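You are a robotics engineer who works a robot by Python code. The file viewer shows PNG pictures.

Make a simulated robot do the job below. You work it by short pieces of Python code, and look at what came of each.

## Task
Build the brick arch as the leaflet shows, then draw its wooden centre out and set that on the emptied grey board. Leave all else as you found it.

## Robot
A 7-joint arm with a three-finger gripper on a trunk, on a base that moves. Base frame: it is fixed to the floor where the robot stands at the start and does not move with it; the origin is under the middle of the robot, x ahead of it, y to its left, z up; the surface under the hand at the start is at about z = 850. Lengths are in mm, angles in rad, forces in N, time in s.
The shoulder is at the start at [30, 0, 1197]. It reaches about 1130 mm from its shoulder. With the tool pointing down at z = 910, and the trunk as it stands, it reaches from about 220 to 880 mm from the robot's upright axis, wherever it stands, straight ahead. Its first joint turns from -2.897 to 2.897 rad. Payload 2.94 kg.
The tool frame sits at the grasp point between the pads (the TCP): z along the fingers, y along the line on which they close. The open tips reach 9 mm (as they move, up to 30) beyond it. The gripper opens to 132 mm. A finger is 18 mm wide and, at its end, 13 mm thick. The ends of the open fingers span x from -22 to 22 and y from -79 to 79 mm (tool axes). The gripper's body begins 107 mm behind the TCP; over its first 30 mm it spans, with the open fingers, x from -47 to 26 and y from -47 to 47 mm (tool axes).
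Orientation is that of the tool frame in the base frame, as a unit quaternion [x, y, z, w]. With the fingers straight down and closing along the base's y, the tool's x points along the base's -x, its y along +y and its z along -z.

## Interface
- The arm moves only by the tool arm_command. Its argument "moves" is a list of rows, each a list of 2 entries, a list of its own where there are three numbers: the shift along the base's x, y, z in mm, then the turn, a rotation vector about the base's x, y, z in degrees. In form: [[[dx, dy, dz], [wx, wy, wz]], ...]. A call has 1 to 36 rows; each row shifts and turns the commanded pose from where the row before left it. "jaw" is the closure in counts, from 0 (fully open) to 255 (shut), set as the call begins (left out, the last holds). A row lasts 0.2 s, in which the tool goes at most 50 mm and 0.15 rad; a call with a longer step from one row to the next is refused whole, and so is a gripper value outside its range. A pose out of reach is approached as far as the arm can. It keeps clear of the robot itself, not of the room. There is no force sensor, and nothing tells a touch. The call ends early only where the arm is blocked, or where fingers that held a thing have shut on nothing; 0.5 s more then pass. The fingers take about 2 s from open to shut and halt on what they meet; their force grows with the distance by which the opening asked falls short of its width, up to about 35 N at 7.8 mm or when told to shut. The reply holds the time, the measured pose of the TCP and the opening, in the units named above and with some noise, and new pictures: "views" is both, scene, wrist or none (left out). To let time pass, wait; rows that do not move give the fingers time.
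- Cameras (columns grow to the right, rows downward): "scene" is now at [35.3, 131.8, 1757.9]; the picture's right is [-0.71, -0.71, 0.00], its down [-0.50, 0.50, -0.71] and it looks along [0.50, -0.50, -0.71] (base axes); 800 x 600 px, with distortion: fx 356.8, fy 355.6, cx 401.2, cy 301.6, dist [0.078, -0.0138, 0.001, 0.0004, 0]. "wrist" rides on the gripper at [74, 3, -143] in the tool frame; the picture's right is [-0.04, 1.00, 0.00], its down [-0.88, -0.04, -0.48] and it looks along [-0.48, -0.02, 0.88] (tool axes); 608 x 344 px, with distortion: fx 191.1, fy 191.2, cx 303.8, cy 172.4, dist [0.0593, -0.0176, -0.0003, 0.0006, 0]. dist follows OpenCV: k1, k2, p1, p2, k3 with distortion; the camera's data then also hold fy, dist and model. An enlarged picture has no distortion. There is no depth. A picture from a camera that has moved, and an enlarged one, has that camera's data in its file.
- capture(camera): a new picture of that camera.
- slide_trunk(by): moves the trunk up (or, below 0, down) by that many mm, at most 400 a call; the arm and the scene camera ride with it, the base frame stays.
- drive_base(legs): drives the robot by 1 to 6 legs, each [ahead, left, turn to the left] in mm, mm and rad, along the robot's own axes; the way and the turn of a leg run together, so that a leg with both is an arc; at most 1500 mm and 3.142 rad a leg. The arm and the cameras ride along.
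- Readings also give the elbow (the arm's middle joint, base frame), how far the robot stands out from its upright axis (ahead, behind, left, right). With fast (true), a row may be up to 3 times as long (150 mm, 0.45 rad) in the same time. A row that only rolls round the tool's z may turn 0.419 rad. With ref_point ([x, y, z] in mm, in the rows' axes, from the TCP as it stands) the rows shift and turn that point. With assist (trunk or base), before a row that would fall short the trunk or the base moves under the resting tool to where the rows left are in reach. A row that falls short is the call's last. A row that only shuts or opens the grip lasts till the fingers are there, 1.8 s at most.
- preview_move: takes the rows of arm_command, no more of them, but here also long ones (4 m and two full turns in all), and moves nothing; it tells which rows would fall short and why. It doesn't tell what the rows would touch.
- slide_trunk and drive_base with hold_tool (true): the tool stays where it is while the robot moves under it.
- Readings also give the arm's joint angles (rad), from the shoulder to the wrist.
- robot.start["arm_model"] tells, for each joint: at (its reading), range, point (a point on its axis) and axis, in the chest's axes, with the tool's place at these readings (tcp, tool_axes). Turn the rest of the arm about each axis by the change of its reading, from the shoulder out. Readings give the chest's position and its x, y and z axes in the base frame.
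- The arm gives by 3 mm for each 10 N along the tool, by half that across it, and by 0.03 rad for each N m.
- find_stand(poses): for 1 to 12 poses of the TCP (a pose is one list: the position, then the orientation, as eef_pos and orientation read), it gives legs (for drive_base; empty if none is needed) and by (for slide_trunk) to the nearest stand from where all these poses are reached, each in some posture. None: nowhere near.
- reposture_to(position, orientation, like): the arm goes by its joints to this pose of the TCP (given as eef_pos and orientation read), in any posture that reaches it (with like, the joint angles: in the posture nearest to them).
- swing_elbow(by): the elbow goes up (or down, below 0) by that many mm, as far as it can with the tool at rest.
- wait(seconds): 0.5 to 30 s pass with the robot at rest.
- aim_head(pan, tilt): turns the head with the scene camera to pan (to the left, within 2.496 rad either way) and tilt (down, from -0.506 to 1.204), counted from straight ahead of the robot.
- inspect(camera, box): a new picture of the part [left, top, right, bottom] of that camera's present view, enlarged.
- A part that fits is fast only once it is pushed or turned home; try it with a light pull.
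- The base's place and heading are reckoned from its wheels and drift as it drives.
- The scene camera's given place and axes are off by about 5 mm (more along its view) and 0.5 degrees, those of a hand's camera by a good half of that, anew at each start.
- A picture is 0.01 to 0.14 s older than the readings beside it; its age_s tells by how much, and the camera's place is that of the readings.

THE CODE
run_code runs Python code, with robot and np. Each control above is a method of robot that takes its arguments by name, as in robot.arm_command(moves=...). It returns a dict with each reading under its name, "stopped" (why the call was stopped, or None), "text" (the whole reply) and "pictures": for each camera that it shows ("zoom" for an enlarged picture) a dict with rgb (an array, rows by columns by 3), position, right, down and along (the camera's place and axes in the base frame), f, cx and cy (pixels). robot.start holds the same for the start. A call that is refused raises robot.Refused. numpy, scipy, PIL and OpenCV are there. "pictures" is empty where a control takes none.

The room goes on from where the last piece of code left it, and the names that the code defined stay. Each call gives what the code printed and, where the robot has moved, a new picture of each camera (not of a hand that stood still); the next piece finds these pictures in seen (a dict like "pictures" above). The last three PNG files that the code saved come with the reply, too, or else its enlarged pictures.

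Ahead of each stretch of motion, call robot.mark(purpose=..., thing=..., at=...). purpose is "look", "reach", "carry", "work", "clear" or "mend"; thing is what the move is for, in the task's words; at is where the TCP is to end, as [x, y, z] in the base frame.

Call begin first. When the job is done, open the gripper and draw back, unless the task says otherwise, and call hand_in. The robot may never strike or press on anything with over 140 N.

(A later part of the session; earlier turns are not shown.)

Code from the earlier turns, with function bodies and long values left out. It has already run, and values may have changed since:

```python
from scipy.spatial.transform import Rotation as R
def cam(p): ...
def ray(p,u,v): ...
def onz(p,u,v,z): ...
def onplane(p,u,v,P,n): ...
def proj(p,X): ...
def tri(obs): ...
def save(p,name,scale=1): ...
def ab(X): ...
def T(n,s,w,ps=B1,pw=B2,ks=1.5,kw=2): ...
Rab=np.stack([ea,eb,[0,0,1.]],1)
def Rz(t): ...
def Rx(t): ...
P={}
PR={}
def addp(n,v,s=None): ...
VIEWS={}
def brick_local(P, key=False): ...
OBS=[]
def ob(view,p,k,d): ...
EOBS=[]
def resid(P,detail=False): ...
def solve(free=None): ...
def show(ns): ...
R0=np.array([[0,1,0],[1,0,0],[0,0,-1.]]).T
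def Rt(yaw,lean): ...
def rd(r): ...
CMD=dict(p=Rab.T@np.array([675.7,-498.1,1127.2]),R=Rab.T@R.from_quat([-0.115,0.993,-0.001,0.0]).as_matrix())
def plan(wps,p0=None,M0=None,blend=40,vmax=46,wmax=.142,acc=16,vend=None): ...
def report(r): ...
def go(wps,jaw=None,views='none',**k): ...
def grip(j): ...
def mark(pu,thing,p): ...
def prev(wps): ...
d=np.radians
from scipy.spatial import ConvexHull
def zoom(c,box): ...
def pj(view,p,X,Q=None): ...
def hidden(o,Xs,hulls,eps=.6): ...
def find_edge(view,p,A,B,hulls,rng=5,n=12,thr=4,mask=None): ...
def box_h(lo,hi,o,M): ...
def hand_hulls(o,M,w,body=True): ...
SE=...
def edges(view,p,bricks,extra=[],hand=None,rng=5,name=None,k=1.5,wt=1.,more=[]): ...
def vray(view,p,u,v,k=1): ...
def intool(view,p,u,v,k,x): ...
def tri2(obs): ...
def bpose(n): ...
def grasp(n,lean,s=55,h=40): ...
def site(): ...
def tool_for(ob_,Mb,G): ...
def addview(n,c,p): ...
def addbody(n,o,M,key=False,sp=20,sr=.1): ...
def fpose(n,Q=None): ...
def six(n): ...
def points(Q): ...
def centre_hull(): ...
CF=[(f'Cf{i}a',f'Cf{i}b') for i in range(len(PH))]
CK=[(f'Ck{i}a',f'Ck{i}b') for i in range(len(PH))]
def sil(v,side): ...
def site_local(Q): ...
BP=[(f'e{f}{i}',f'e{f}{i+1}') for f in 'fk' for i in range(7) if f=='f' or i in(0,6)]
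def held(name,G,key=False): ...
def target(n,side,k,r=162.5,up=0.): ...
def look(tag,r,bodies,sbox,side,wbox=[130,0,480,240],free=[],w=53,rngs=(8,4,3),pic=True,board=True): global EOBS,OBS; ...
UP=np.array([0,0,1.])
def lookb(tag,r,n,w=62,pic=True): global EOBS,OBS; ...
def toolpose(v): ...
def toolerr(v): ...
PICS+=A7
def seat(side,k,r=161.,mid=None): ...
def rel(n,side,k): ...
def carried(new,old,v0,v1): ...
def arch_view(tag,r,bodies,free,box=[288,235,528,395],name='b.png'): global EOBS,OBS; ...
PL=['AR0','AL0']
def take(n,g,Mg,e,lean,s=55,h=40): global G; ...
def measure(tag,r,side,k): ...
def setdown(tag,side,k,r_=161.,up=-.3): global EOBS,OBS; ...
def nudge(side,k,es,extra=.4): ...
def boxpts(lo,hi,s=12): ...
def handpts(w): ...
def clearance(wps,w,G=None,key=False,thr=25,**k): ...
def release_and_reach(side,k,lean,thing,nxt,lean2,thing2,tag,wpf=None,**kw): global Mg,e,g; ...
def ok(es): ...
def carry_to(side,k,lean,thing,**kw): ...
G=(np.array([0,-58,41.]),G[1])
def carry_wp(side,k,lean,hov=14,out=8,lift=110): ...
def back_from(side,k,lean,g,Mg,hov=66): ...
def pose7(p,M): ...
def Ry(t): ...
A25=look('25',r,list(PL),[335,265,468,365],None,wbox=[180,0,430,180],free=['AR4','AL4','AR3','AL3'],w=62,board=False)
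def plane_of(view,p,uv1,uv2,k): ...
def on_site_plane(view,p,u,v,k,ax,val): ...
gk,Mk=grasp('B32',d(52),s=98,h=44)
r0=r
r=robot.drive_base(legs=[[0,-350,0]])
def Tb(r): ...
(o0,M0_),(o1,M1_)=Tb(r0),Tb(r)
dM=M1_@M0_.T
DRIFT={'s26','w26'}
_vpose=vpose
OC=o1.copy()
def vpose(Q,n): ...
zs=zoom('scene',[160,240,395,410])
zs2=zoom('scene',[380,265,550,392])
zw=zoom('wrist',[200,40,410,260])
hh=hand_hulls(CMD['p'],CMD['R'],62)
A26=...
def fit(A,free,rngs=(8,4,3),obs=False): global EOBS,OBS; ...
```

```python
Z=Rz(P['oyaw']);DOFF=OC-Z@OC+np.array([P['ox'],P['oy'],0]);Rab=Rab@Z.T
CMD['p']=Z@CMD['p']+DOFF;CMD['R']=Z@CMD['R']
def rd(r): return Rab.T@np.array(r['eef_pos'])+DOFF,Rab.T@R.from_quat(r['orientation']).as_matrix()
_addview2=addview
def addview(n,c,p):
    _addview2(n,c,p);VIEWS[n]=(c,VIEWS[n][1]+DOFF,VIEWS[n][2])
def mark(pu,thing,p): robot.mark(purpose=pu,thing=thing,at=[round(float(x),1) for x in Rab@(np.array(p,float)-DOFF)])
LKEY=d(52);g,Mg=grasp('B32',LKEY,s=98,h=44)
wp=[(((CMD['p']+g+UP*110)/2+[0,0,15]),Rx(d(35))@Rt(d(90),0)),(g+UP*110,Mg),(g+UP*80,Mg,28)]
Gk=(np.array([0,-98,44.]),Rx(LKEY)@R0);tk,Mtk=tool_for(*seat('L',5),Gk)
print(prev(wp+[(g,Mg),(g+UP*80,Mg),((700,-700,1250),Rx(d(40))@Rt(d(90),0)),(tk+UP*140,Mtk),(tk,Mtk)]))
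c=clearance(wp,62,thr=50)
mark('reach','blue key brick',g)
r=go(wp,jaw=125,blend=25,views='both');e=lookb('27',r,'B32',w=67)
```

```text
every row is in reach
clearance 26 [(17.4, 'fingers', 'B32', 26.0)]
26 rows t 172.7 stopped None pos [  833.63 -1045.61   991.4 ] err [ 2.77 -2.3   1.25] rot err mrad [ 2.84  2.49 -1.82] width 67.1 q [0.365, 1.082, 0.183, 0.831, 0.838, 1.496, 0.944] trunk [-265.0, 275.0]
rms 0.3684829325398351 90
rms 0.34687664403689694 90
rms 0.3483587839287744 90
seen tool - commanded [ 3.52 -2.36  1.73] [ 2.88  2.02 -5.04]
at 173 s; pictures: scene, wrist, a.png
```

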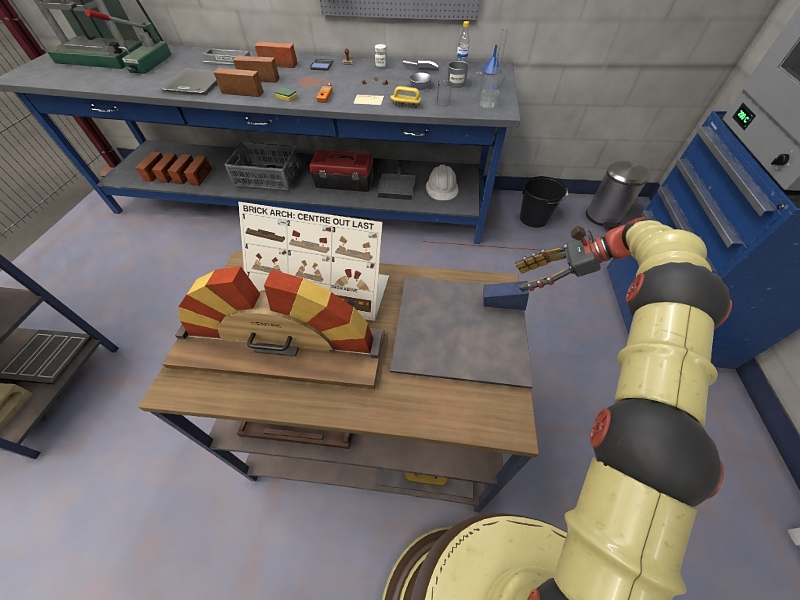

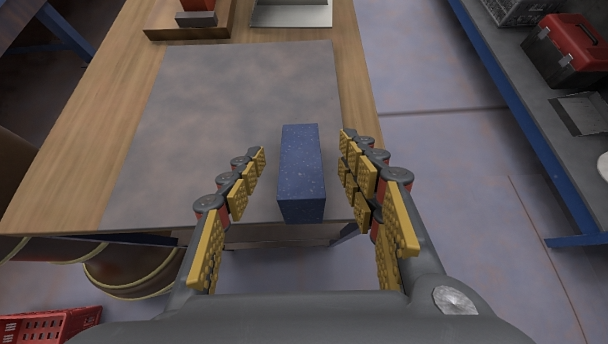

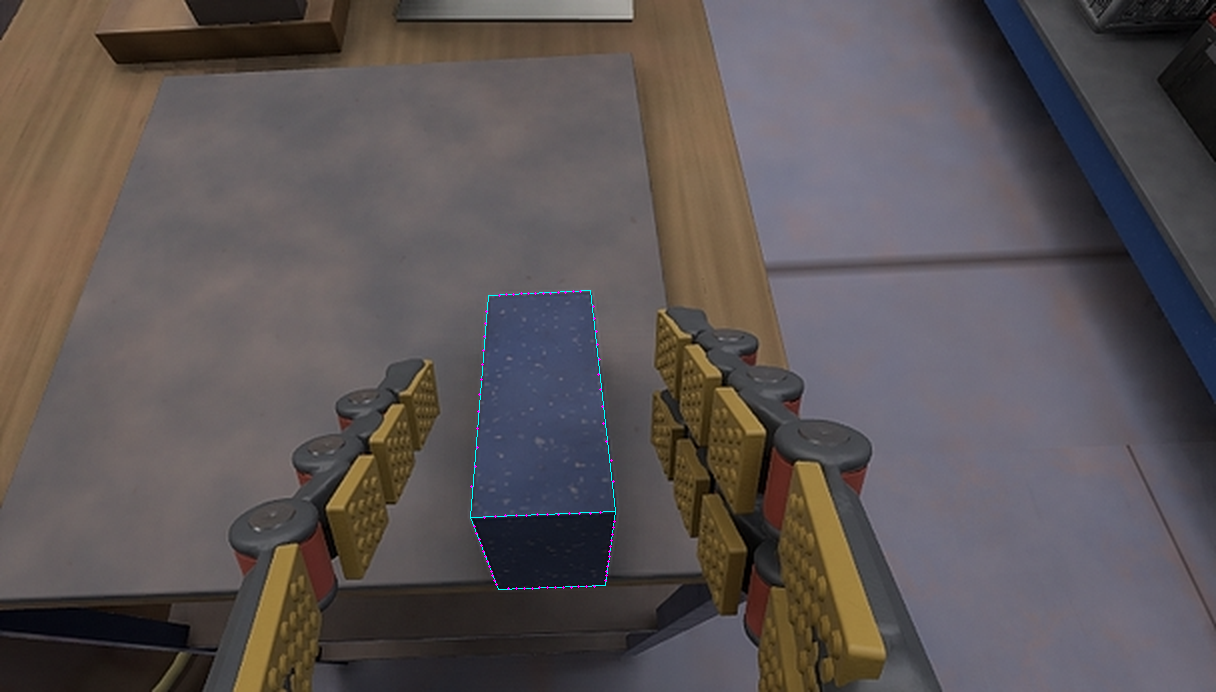

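```python
CMD['p']=CMD['p']+[2.8,-2.3,1.2];e=e-[2.8,-2.3,1.2]
take('B32',g,Mg,e,LKEY,s=98,h=44)
MID=28.8
tk,Mtk=tool_for(*seat('L',5),G);p=CMD['p']
wp=[(p+UP*70,CMD['R']),((720,-760,1215),Rx(d(40))@Rt(d(90),0)),(tk+[0,-90,160],Rx(d(31))@Rt(d(165),0)),(tk+UP*160,Mtk),(tk+UP*100,Mtk,30),(tk+UP*55,Mtk,20)]
tx=prev(wp+[(tk,Mtk)]);print(tx);c=clearance(wp,50,G,key=True,thr=60,blend=22)
if 'every row' in tx and all(x[0]>7 for x in c):
    mark('carry','blue key brick',tk)
    r=go(wp,blend=22,views='both')
    held('HK',G,key=True)
    A28=look('28',r,['HK']+PL,[195,225,328,325],None,free=['HK'],board=False)
    rel('HK','L',5);toolerr('w28')
```

```text
5 rows t 174.2 stopped None pos [  830.71 -1043.6    910.8 ] err [ 0.28 -0.29  0.92] rot err mrad [ 4.65  1.62 -3.63] width 67.1 q [0.363, 1.187, 0.204, 0.785, 0.846, 1.442, 0.885] trunk [-265.0, 275.0]
t 175.3 stopped None pos [  831.15 -1043.9    910.9 ] err [ 0.72 -0.6   1.02] rot err mrad [ 2.84  2.49 -1.82] width 49.7 q [0.363, 1.19, 0.202, 0.782, 0.845, 1.443, 0.887] trunk [-265.0, 275.0]
every row is in reach
clearance 30 [(6.8, 'brick', 'AL4', 30.0), (7.6, 'brick', 'AR4', 30.0), (26.1, 'fingers', 'AR4', 30.0), (32.9, 'fingers', 'AL4', 30.0), (51.6, 'brick', 'AR3', 22.5), (54.9, 'brick', 'centre', 30.0), (58.6, 'brick', 'AR2', 20.0)]
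at 175 s; pictures: scene, wrist
```

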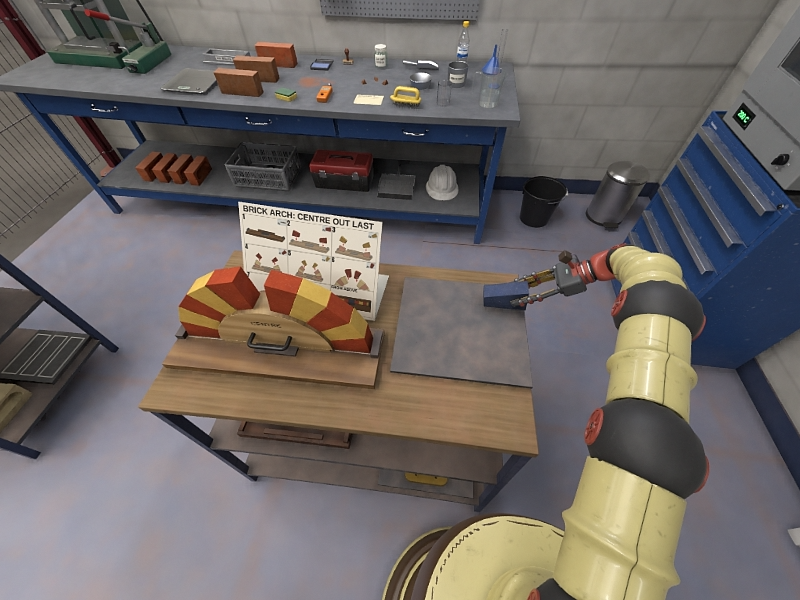

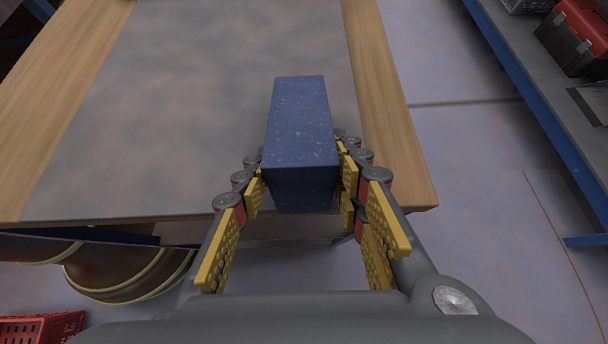

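```python
wp[-2]=(tk+UP*110,Mtk,30);wp[-1]=(tk+UP*75,Mtk,20)
c=clearance(wp,50,G,key=True,thr=60,blend=22);assert all(x[0]>7 for x in c)
mark('carry','blue key brick',tk)
r=go(wp,blend=22,views='both')
held('HK',G,key=True)
A28=look('28',r,['HK']+PL,[195,225,328,325],None,free=['HK'],board=False)
rel('HK','L',5);toolerr('w28')
```

```text
clearance 30 [(9.7, 'brick', 'AL4', 30.0), (10.4, 'brick', 'AR4', 30.0), (39.0, 'fingers', 'AR4', 30.0), (45.4, 'fingers', 'AL4', 30.0), (53.1, 'brick', 'AR3', 23.0), (59.9, 'brick', 'AR2', 20.5)]
30 rows t 182.5 stopped None pos [ 622.7  -370.66 1214.  ] err [-1.43  0.22 -1.29] rot err mrad [3.39 8.96 2.2 ] width 49.7 q [-0.703, 0.504, 0.33, 0.993, 0.473, 1.009, -1.056] trunk [-265.0, 275.0]
rms 1.1357429542668278 794
rms 0.6835657013985135 757
rms 0.621882910543914 778
HK off seat r=161 (depth, inward, up) [ -2.48 -74.7    9.31] rot mrad [12.54  2.66 -1.47]
seen tool - commanded [ 1.92  2.25 -0.52] [ 6.08 10.16  1.35]
at 183 s; pictures: scene, wrist, a.png, b.png
```

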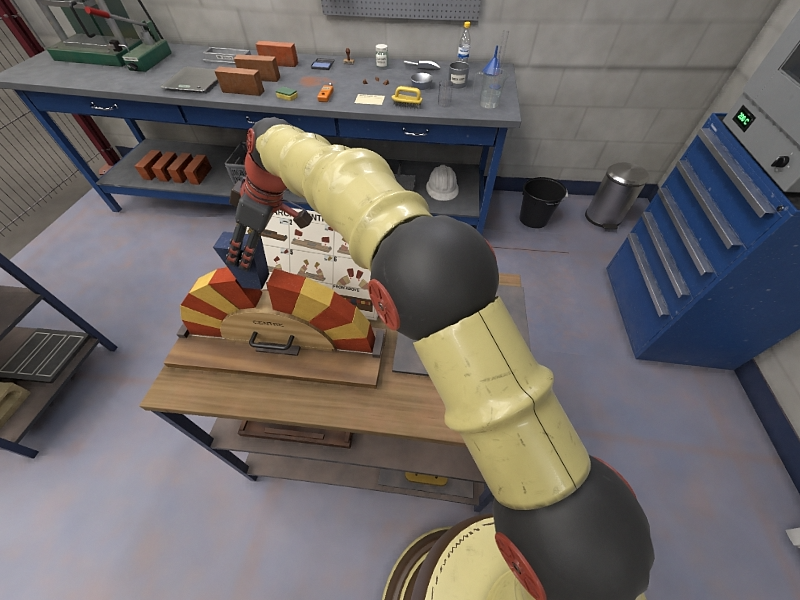

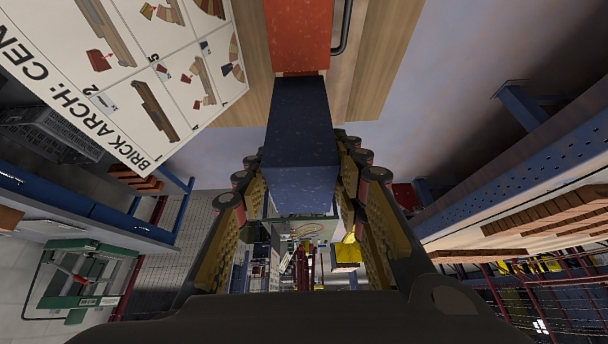

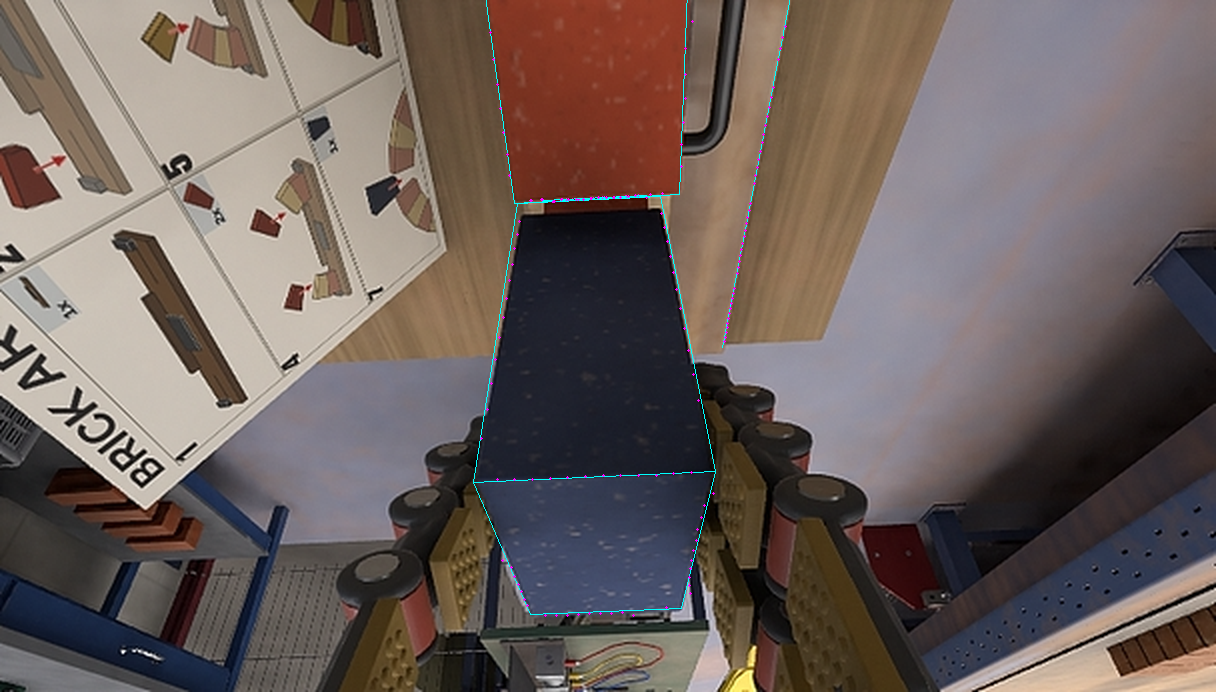

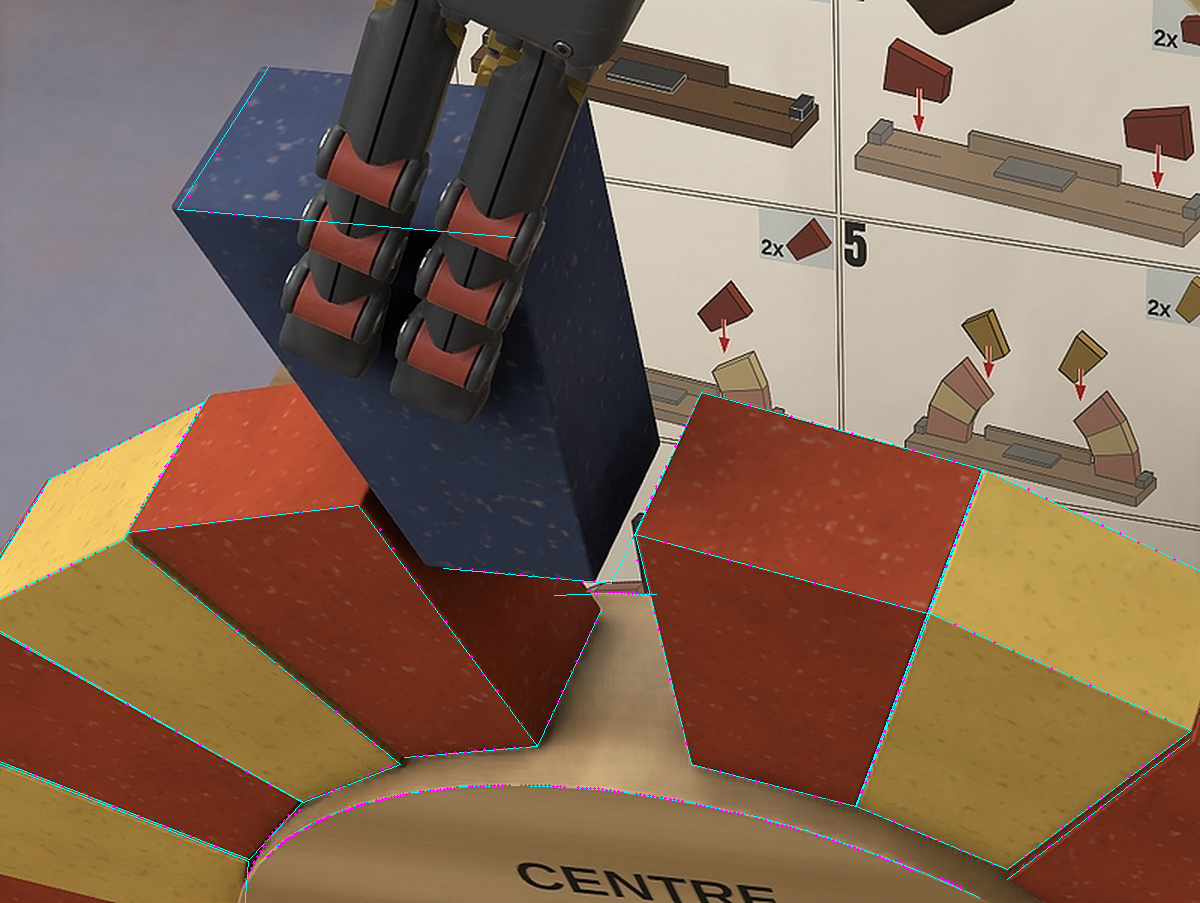

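```python
OBS_old=OBS;OBS=[]
ob('w28',A28[0][1],2,dict(HKntf=(521,216),HKntk=(661,209),HKktf=(475,483),HKktk=(714,471),HKkbf=(533,615),HKkbk=(682,608)))
ob('s28',A28[1][1],1.5,dict(HKkbk=(172,209),HKnbk=(427,565),HKntk=(594,581),HKkbf=(262,66),HKntf=(660,443)))
held('HK',G,key=True)
for i in range(3): PR[f'HK_r{i}']=(0,.03)
X=points(P);hk=ConvexHull(np.array([X['HK'+q]+s for q in brick_local(P) for s in np.vstack([np.eye(3),-np.eye(3)])*2])).equations
fr=six('HK')+six('s28')+six('w28')
fit([(a[0],a[1],PL,a[3],a[4]+[hk]) for a in A28],fr,rngs=(4,),obs=True);rel('HK','L',5)
A28[1]=(A28[1][0],A28[1][1],A28[1][2],A28[1][3],hand_hulls(CMD['p'],CMD['R'],53,False))
fit(A28,fr,rngs=(2,2),obs=True);rel('HK','L',5);toolerr('w28')
edges(*A28[0],rng=2,name='a.png',k=2);edges(*A28[1],rng=2,name='b.png')
X=points(P)
gap_lo=np.mean([X[n+q] for n in('AL4','AR4') for q in('ntf','ntk')],0);gap_hi=np.mean([X[n+q] for n in('AL4','AR4') for q in('ktf','ktk')],0)
k_lo=np.mean([X['HK'+q] for q in('ntf','ntk','nbf','nbk')],0);k_hi=np.mean([X['HK'+q] for q in('ktf','ktk','kbf','kbk')],0)
print(gap_lo,gap_hi,k_lo,k_hi,(X['AL4ntf']+X['AL4ntk']-X['AR4ntf']-X['AR4ntk'])/2,(X['AL4ktf']+X['AL4ktk']-X['AR4ktf']-X['AR4ktk'])/2)
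```

```text
rms 0.6181006444981039 675
HK off seat r=161 (depth, inward, up) [ -2.42 -75.02   5.96] rot mrad [-14.33  -2.06   1.3 ]
rms 0.5295968285163465 847
rms 0.532092695577283 850
HK off seat r=161 (depth, inward, up) [ -2.57 -74.95   5.6 ] rot mrad [-11.92   1.42  -0.49]
seen tool - commanded [ 1.99  2.11 -0.31] [7.65 9.87 1.02]
[ 624.35 -364.25 1037.84] [ 624.13 -364.32 1137.29] [ 626.76 -358.21 1111.89] [ 626.78 -359.75 1236.69] [ 1.22 44.64  0.08] [ 1.43 73.13  0.1 ]
at 183 s; pictures: a.png, b.png
```

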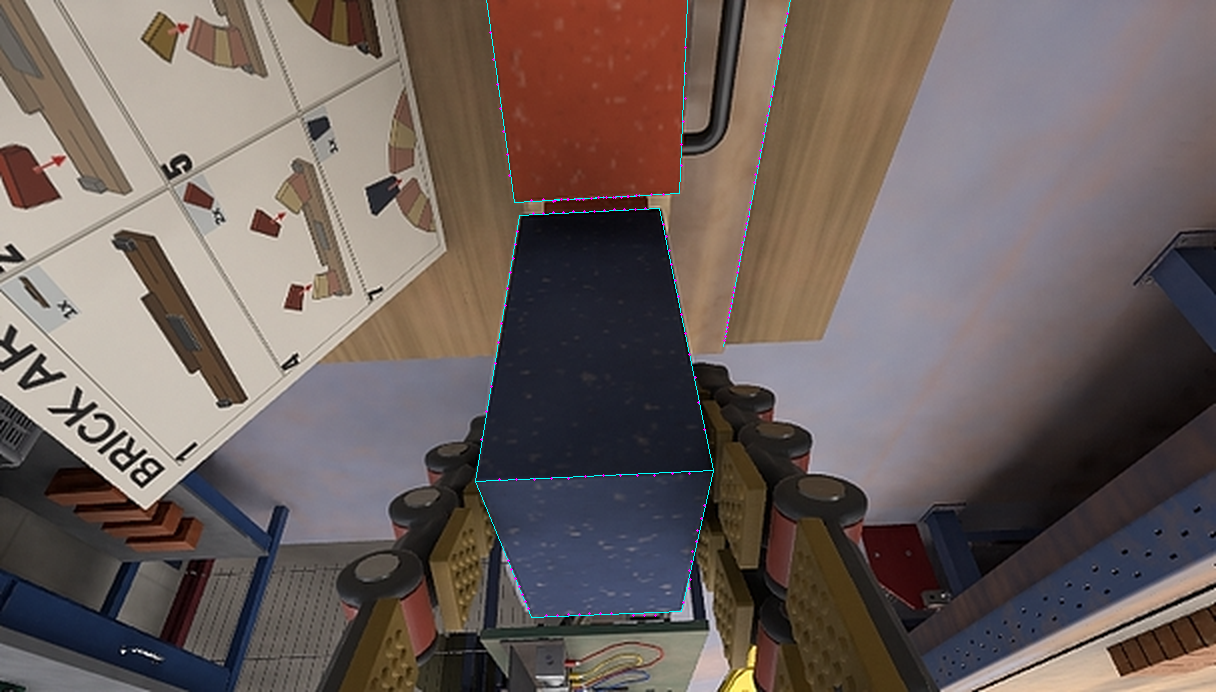

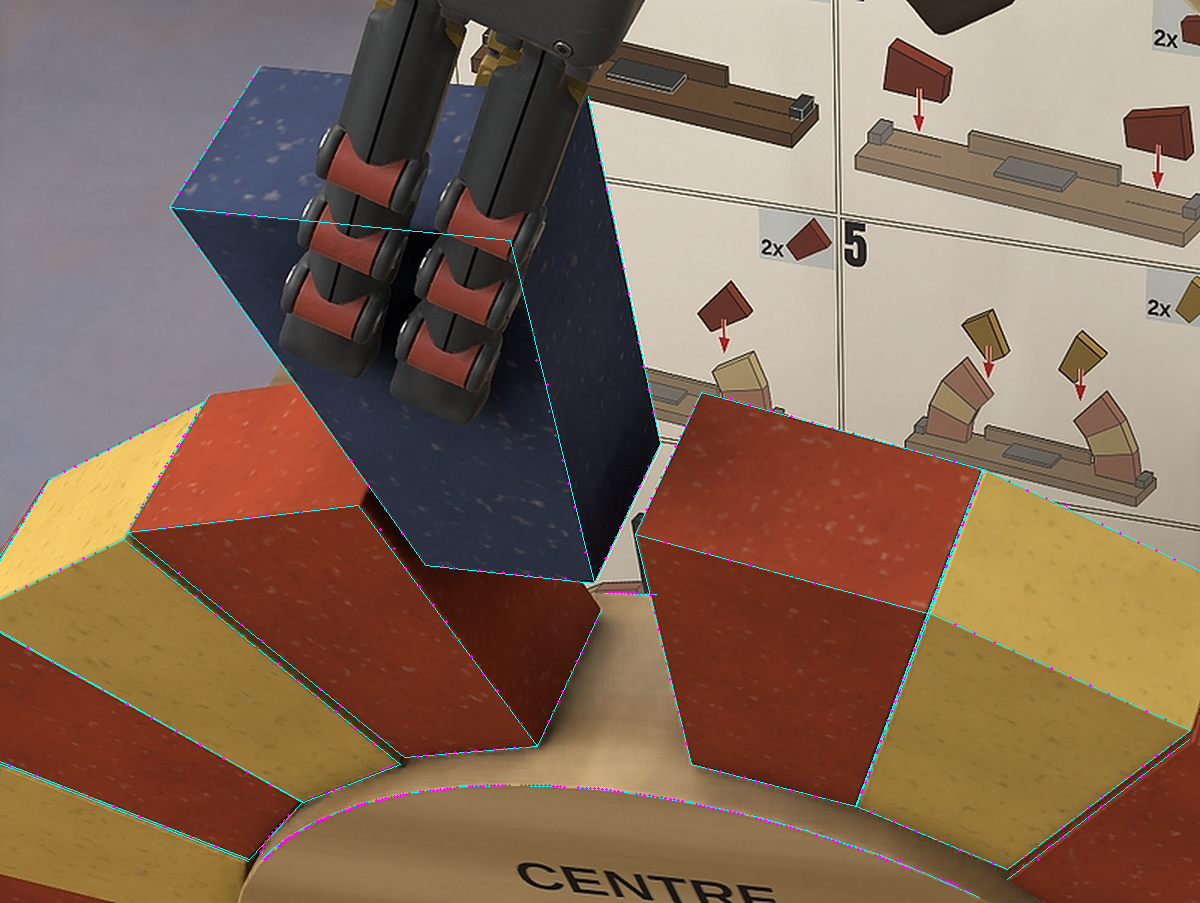

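```python
OBS=[]
t=CMD['p']+np.array([-2.5,-4.9,1056-k_lo[2]]);Mt=Rx(-.010)@CMD['R']
r=go([(t+UP*30,Mt,14),(t,Mt,12)],blend=4,acc=8,views='both')
def keylook(tag,r,old,v0):
    global OBS,EOBS
    addview('w'+tag,'wrist',r['pictures']['wrist']);addview('s'+tag,'scene',r['pictures']['scene'])
    zw=zoom('wrist',[130,0,480,240]);zs=zoom('scene',[195,235,328,335]);n='K'+tag
    carried(n,old,v0,'w'+tag)
    for i in range(3): PR[f'{n}_t{i}']=(0,2);PR[f'{n}_r{i}']=(0,.006)
    A=[('w'+tag,zw,PL+[n],CF+CK+BP,hand_hulls(CMD['p'],CMD['R'],53,False)),('s'+tag,zs,PL+[n],CF+SE+BP,hand_hulls(CMD['p'],CMD['R'],53,False))]
    fit(A,six('w'+tag)+six('s'+tag)+six(n),rngs=(6,3,2))
    edges(*A[0],rng=2,name='a.png',k=2);edges(*A[1],rng=2,name='b.png');X=points(P)
    lo=np.mean([X[n+q] for q in('ntf','ntk','nbf','nbk')],0);hi=np.mean([X[n+q] for q in('ktf','ktk','kbf','kbk')],0)
    print('key foot',lo-gap_lo,'key head',hi-gap_hi);toolerr('w'+tag);return lo,hi,A
lo,hi,A29=keylook('29',r,'HK','w28')
```

```text
6 rows t 184.2 stopped None pos [ 618.67 -376.09 1159.8 ] err [-2.96 -0.32  0.41] rot err mrad [ 3.32 11.53  2.48] width 49.7 q [-0.7, 0.494, 0.391, 1.052, 0.503, 0.916, -1.115] trunk [-265.0, 275.0]
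rms 0.8339496951485982 788
rms 0.6160708065950247 821
rms 0.530107007098146 811
key foot [-2.78 -3.09 20.74] key head [-2.18 -2.68 46.09]
seen tool - commanded [-0.29  0.43  1.92] [ 9.65 10.01  4.35]
at 184 s; pictures: scene, wrist, a.png, b.png
```

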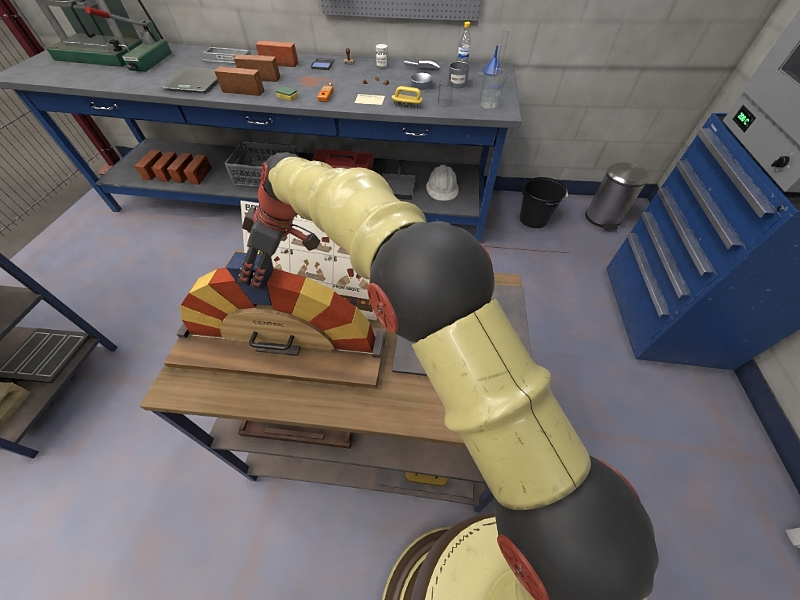

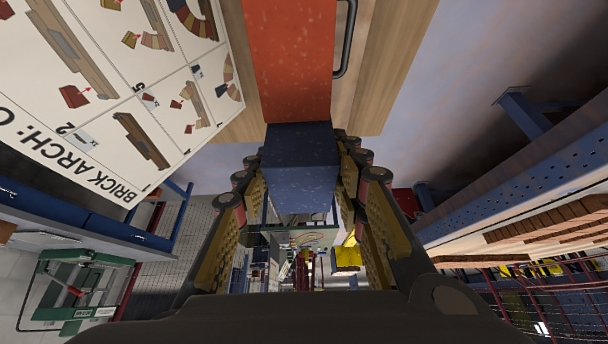

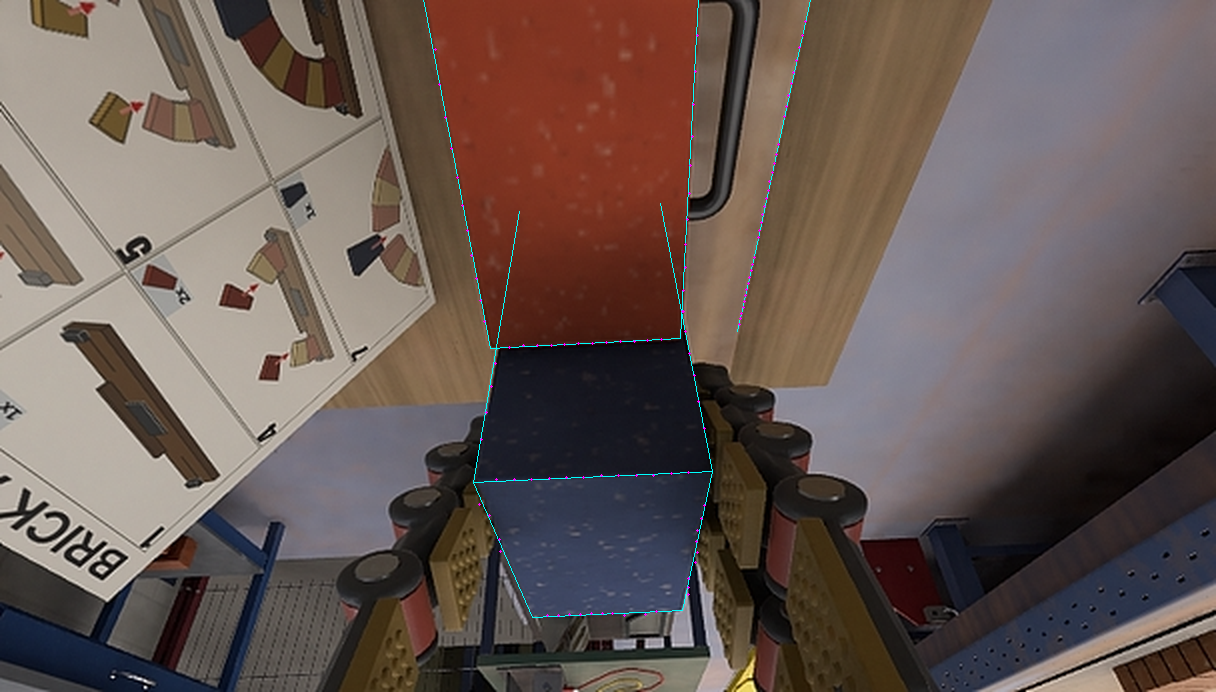

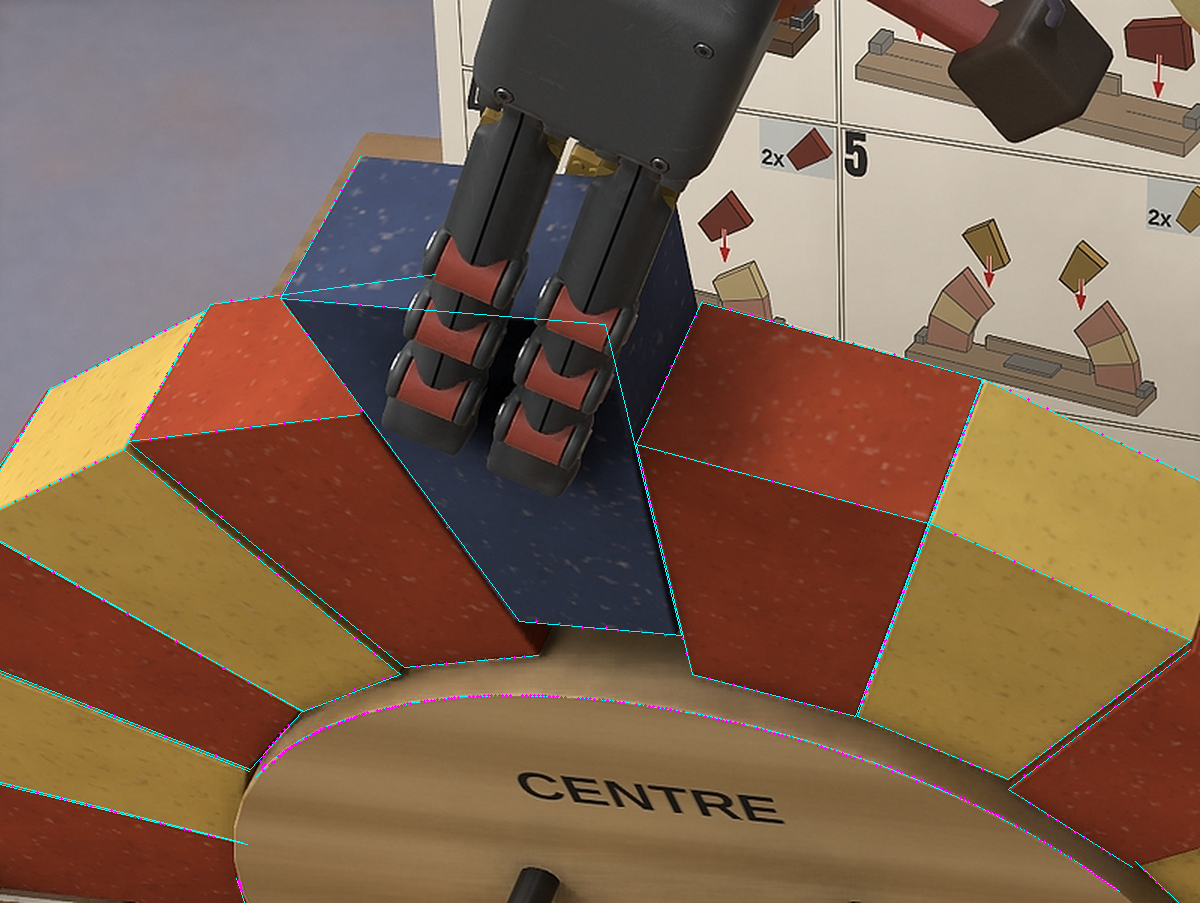

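```python
p=CMD['p'];Mt=Rx(.002)@CMD['R']
r=go([(p+[2,2.2,-6],Mt,4),(p+[2,2.2,-18],Mt,4)],blend=1,acc=4,views='both')
lo,hi,A30=keylook('30',r,'K29','w29');save(A30[1][1],'c.png',1.5)
```

```text
5 rows t 185.5 stopped None pos [ 620.63 -374.28 1145.3 ] err [-3.   -0.71  3.91] rot err mrad [ 4.04 11.2   2.41] width 49.7 q [-0.702, 0.511, 0.398, 1.045, 0.508, 0.901, -1.124] trunk [-265.0, 275.0]
rms 0.8234227792098276 752
rms 0.5572598605041649 801
rms 0.5014218434265175 808
key foot [-0.92 -0.48  6.35] key head [ 0.04 -0.36 31.7 ]
seen tool - commanded [-0.54  0.33  5.75] [ 8.1  11.32  4.19]
at 186 s; pictures: scene, wrist, a.png, b.png, c.png
```

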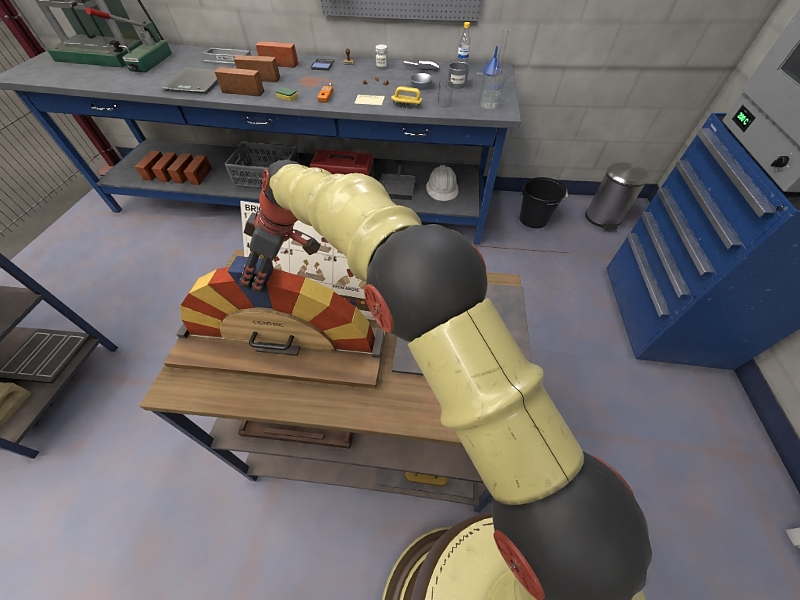

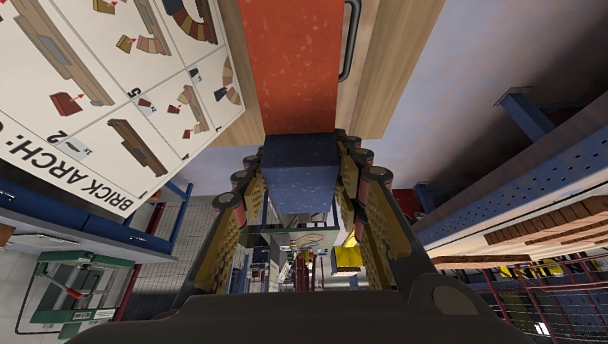

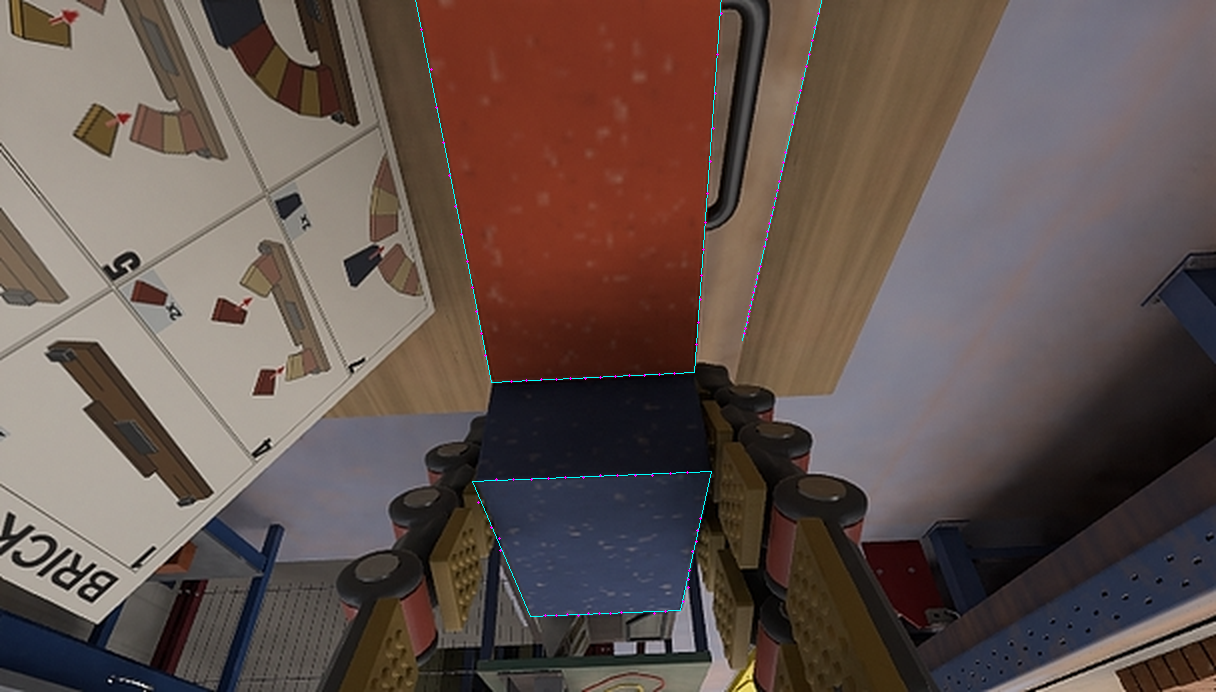

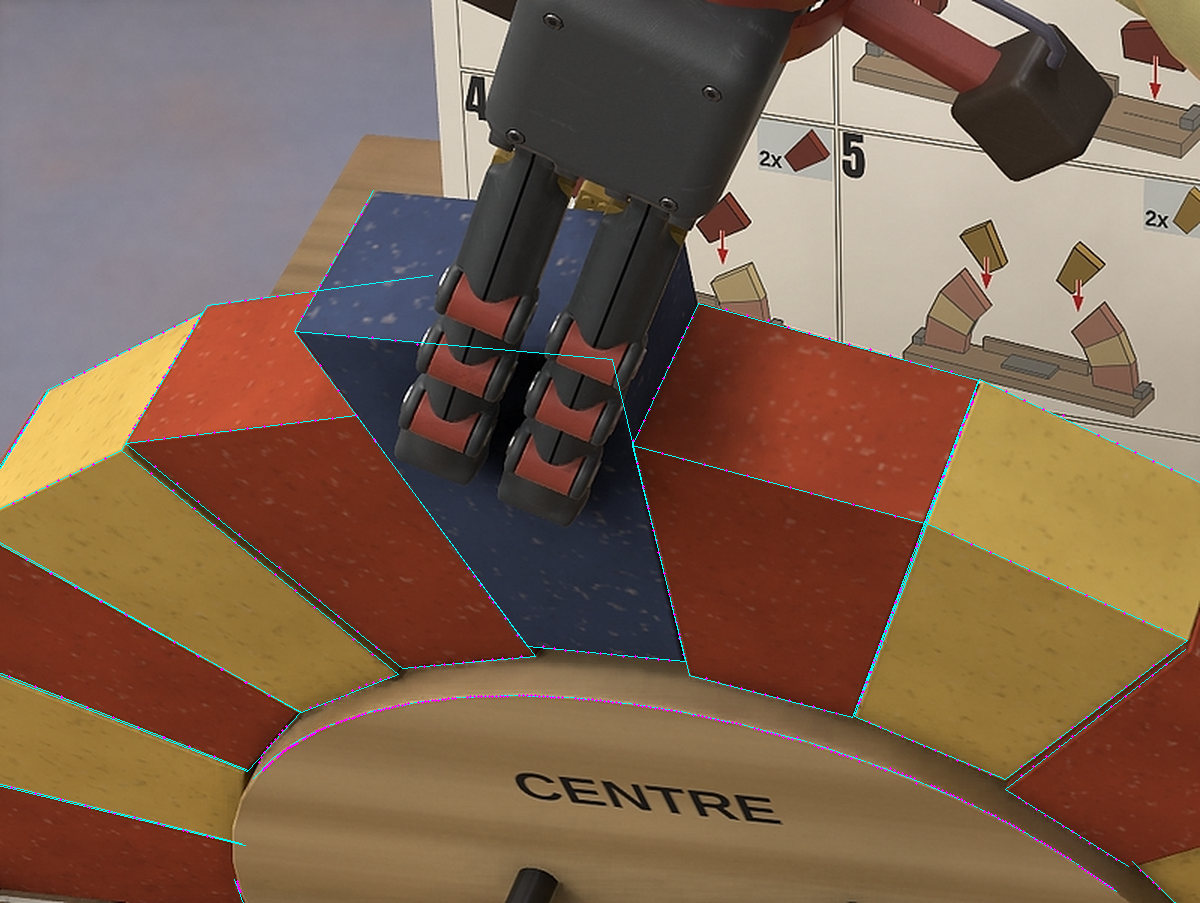

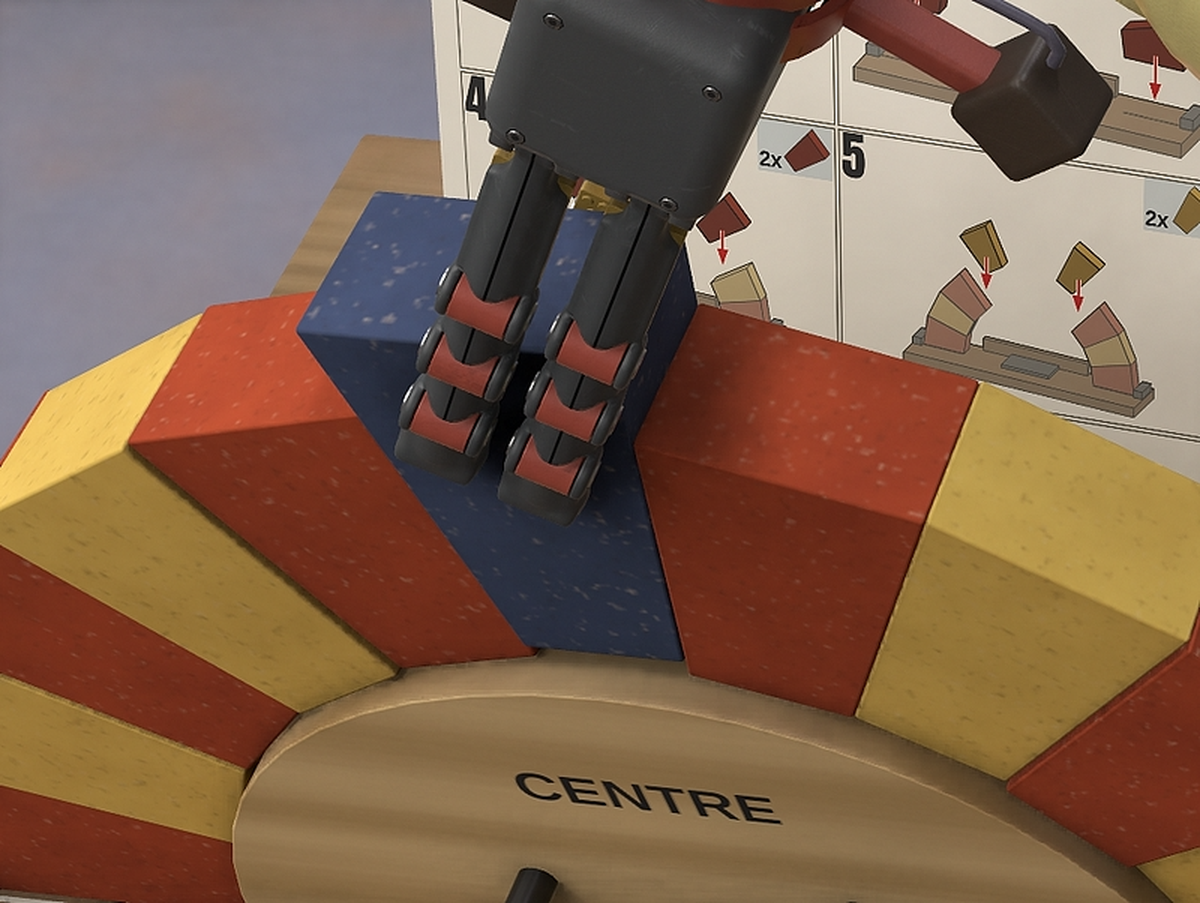

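```python
p=CMD['p'];mark('work','blue key brick',p+[0,2,-5])
r=go([(p+[0,2,-5],CMD['R'],2)],acc=3,views='both')
lo,hi,A31=keylook('31',r,'K30','w30');save(A31[1][1],'c.png',1.5)
```

```text
3 rows t 186.3 stopped None pos [ 620.85 -374.23 1144.8 ] err [-2.78 -2.66  8.41] rot err mrad [ 4.04 11.2   2.41] width 49.7 q [-0.702, 0.525, 0.394, 1.035, 0.506, 0.906, -1.121] trunk [-265.0, 275.0]
rms 0.8104652381899988 767
rms 0.5874262235846024 785
rms 0.529180836685379 791
key foot [-0.39 -0.18  5.23] key head [ 0.97  0.3  30.57]
seen tool - commanded [-0.58 -1.25  9.79] [ 5.36 11.78  7.19]
at 186 s; pictures: scene, wrist, a.png, b.png, c.png
```

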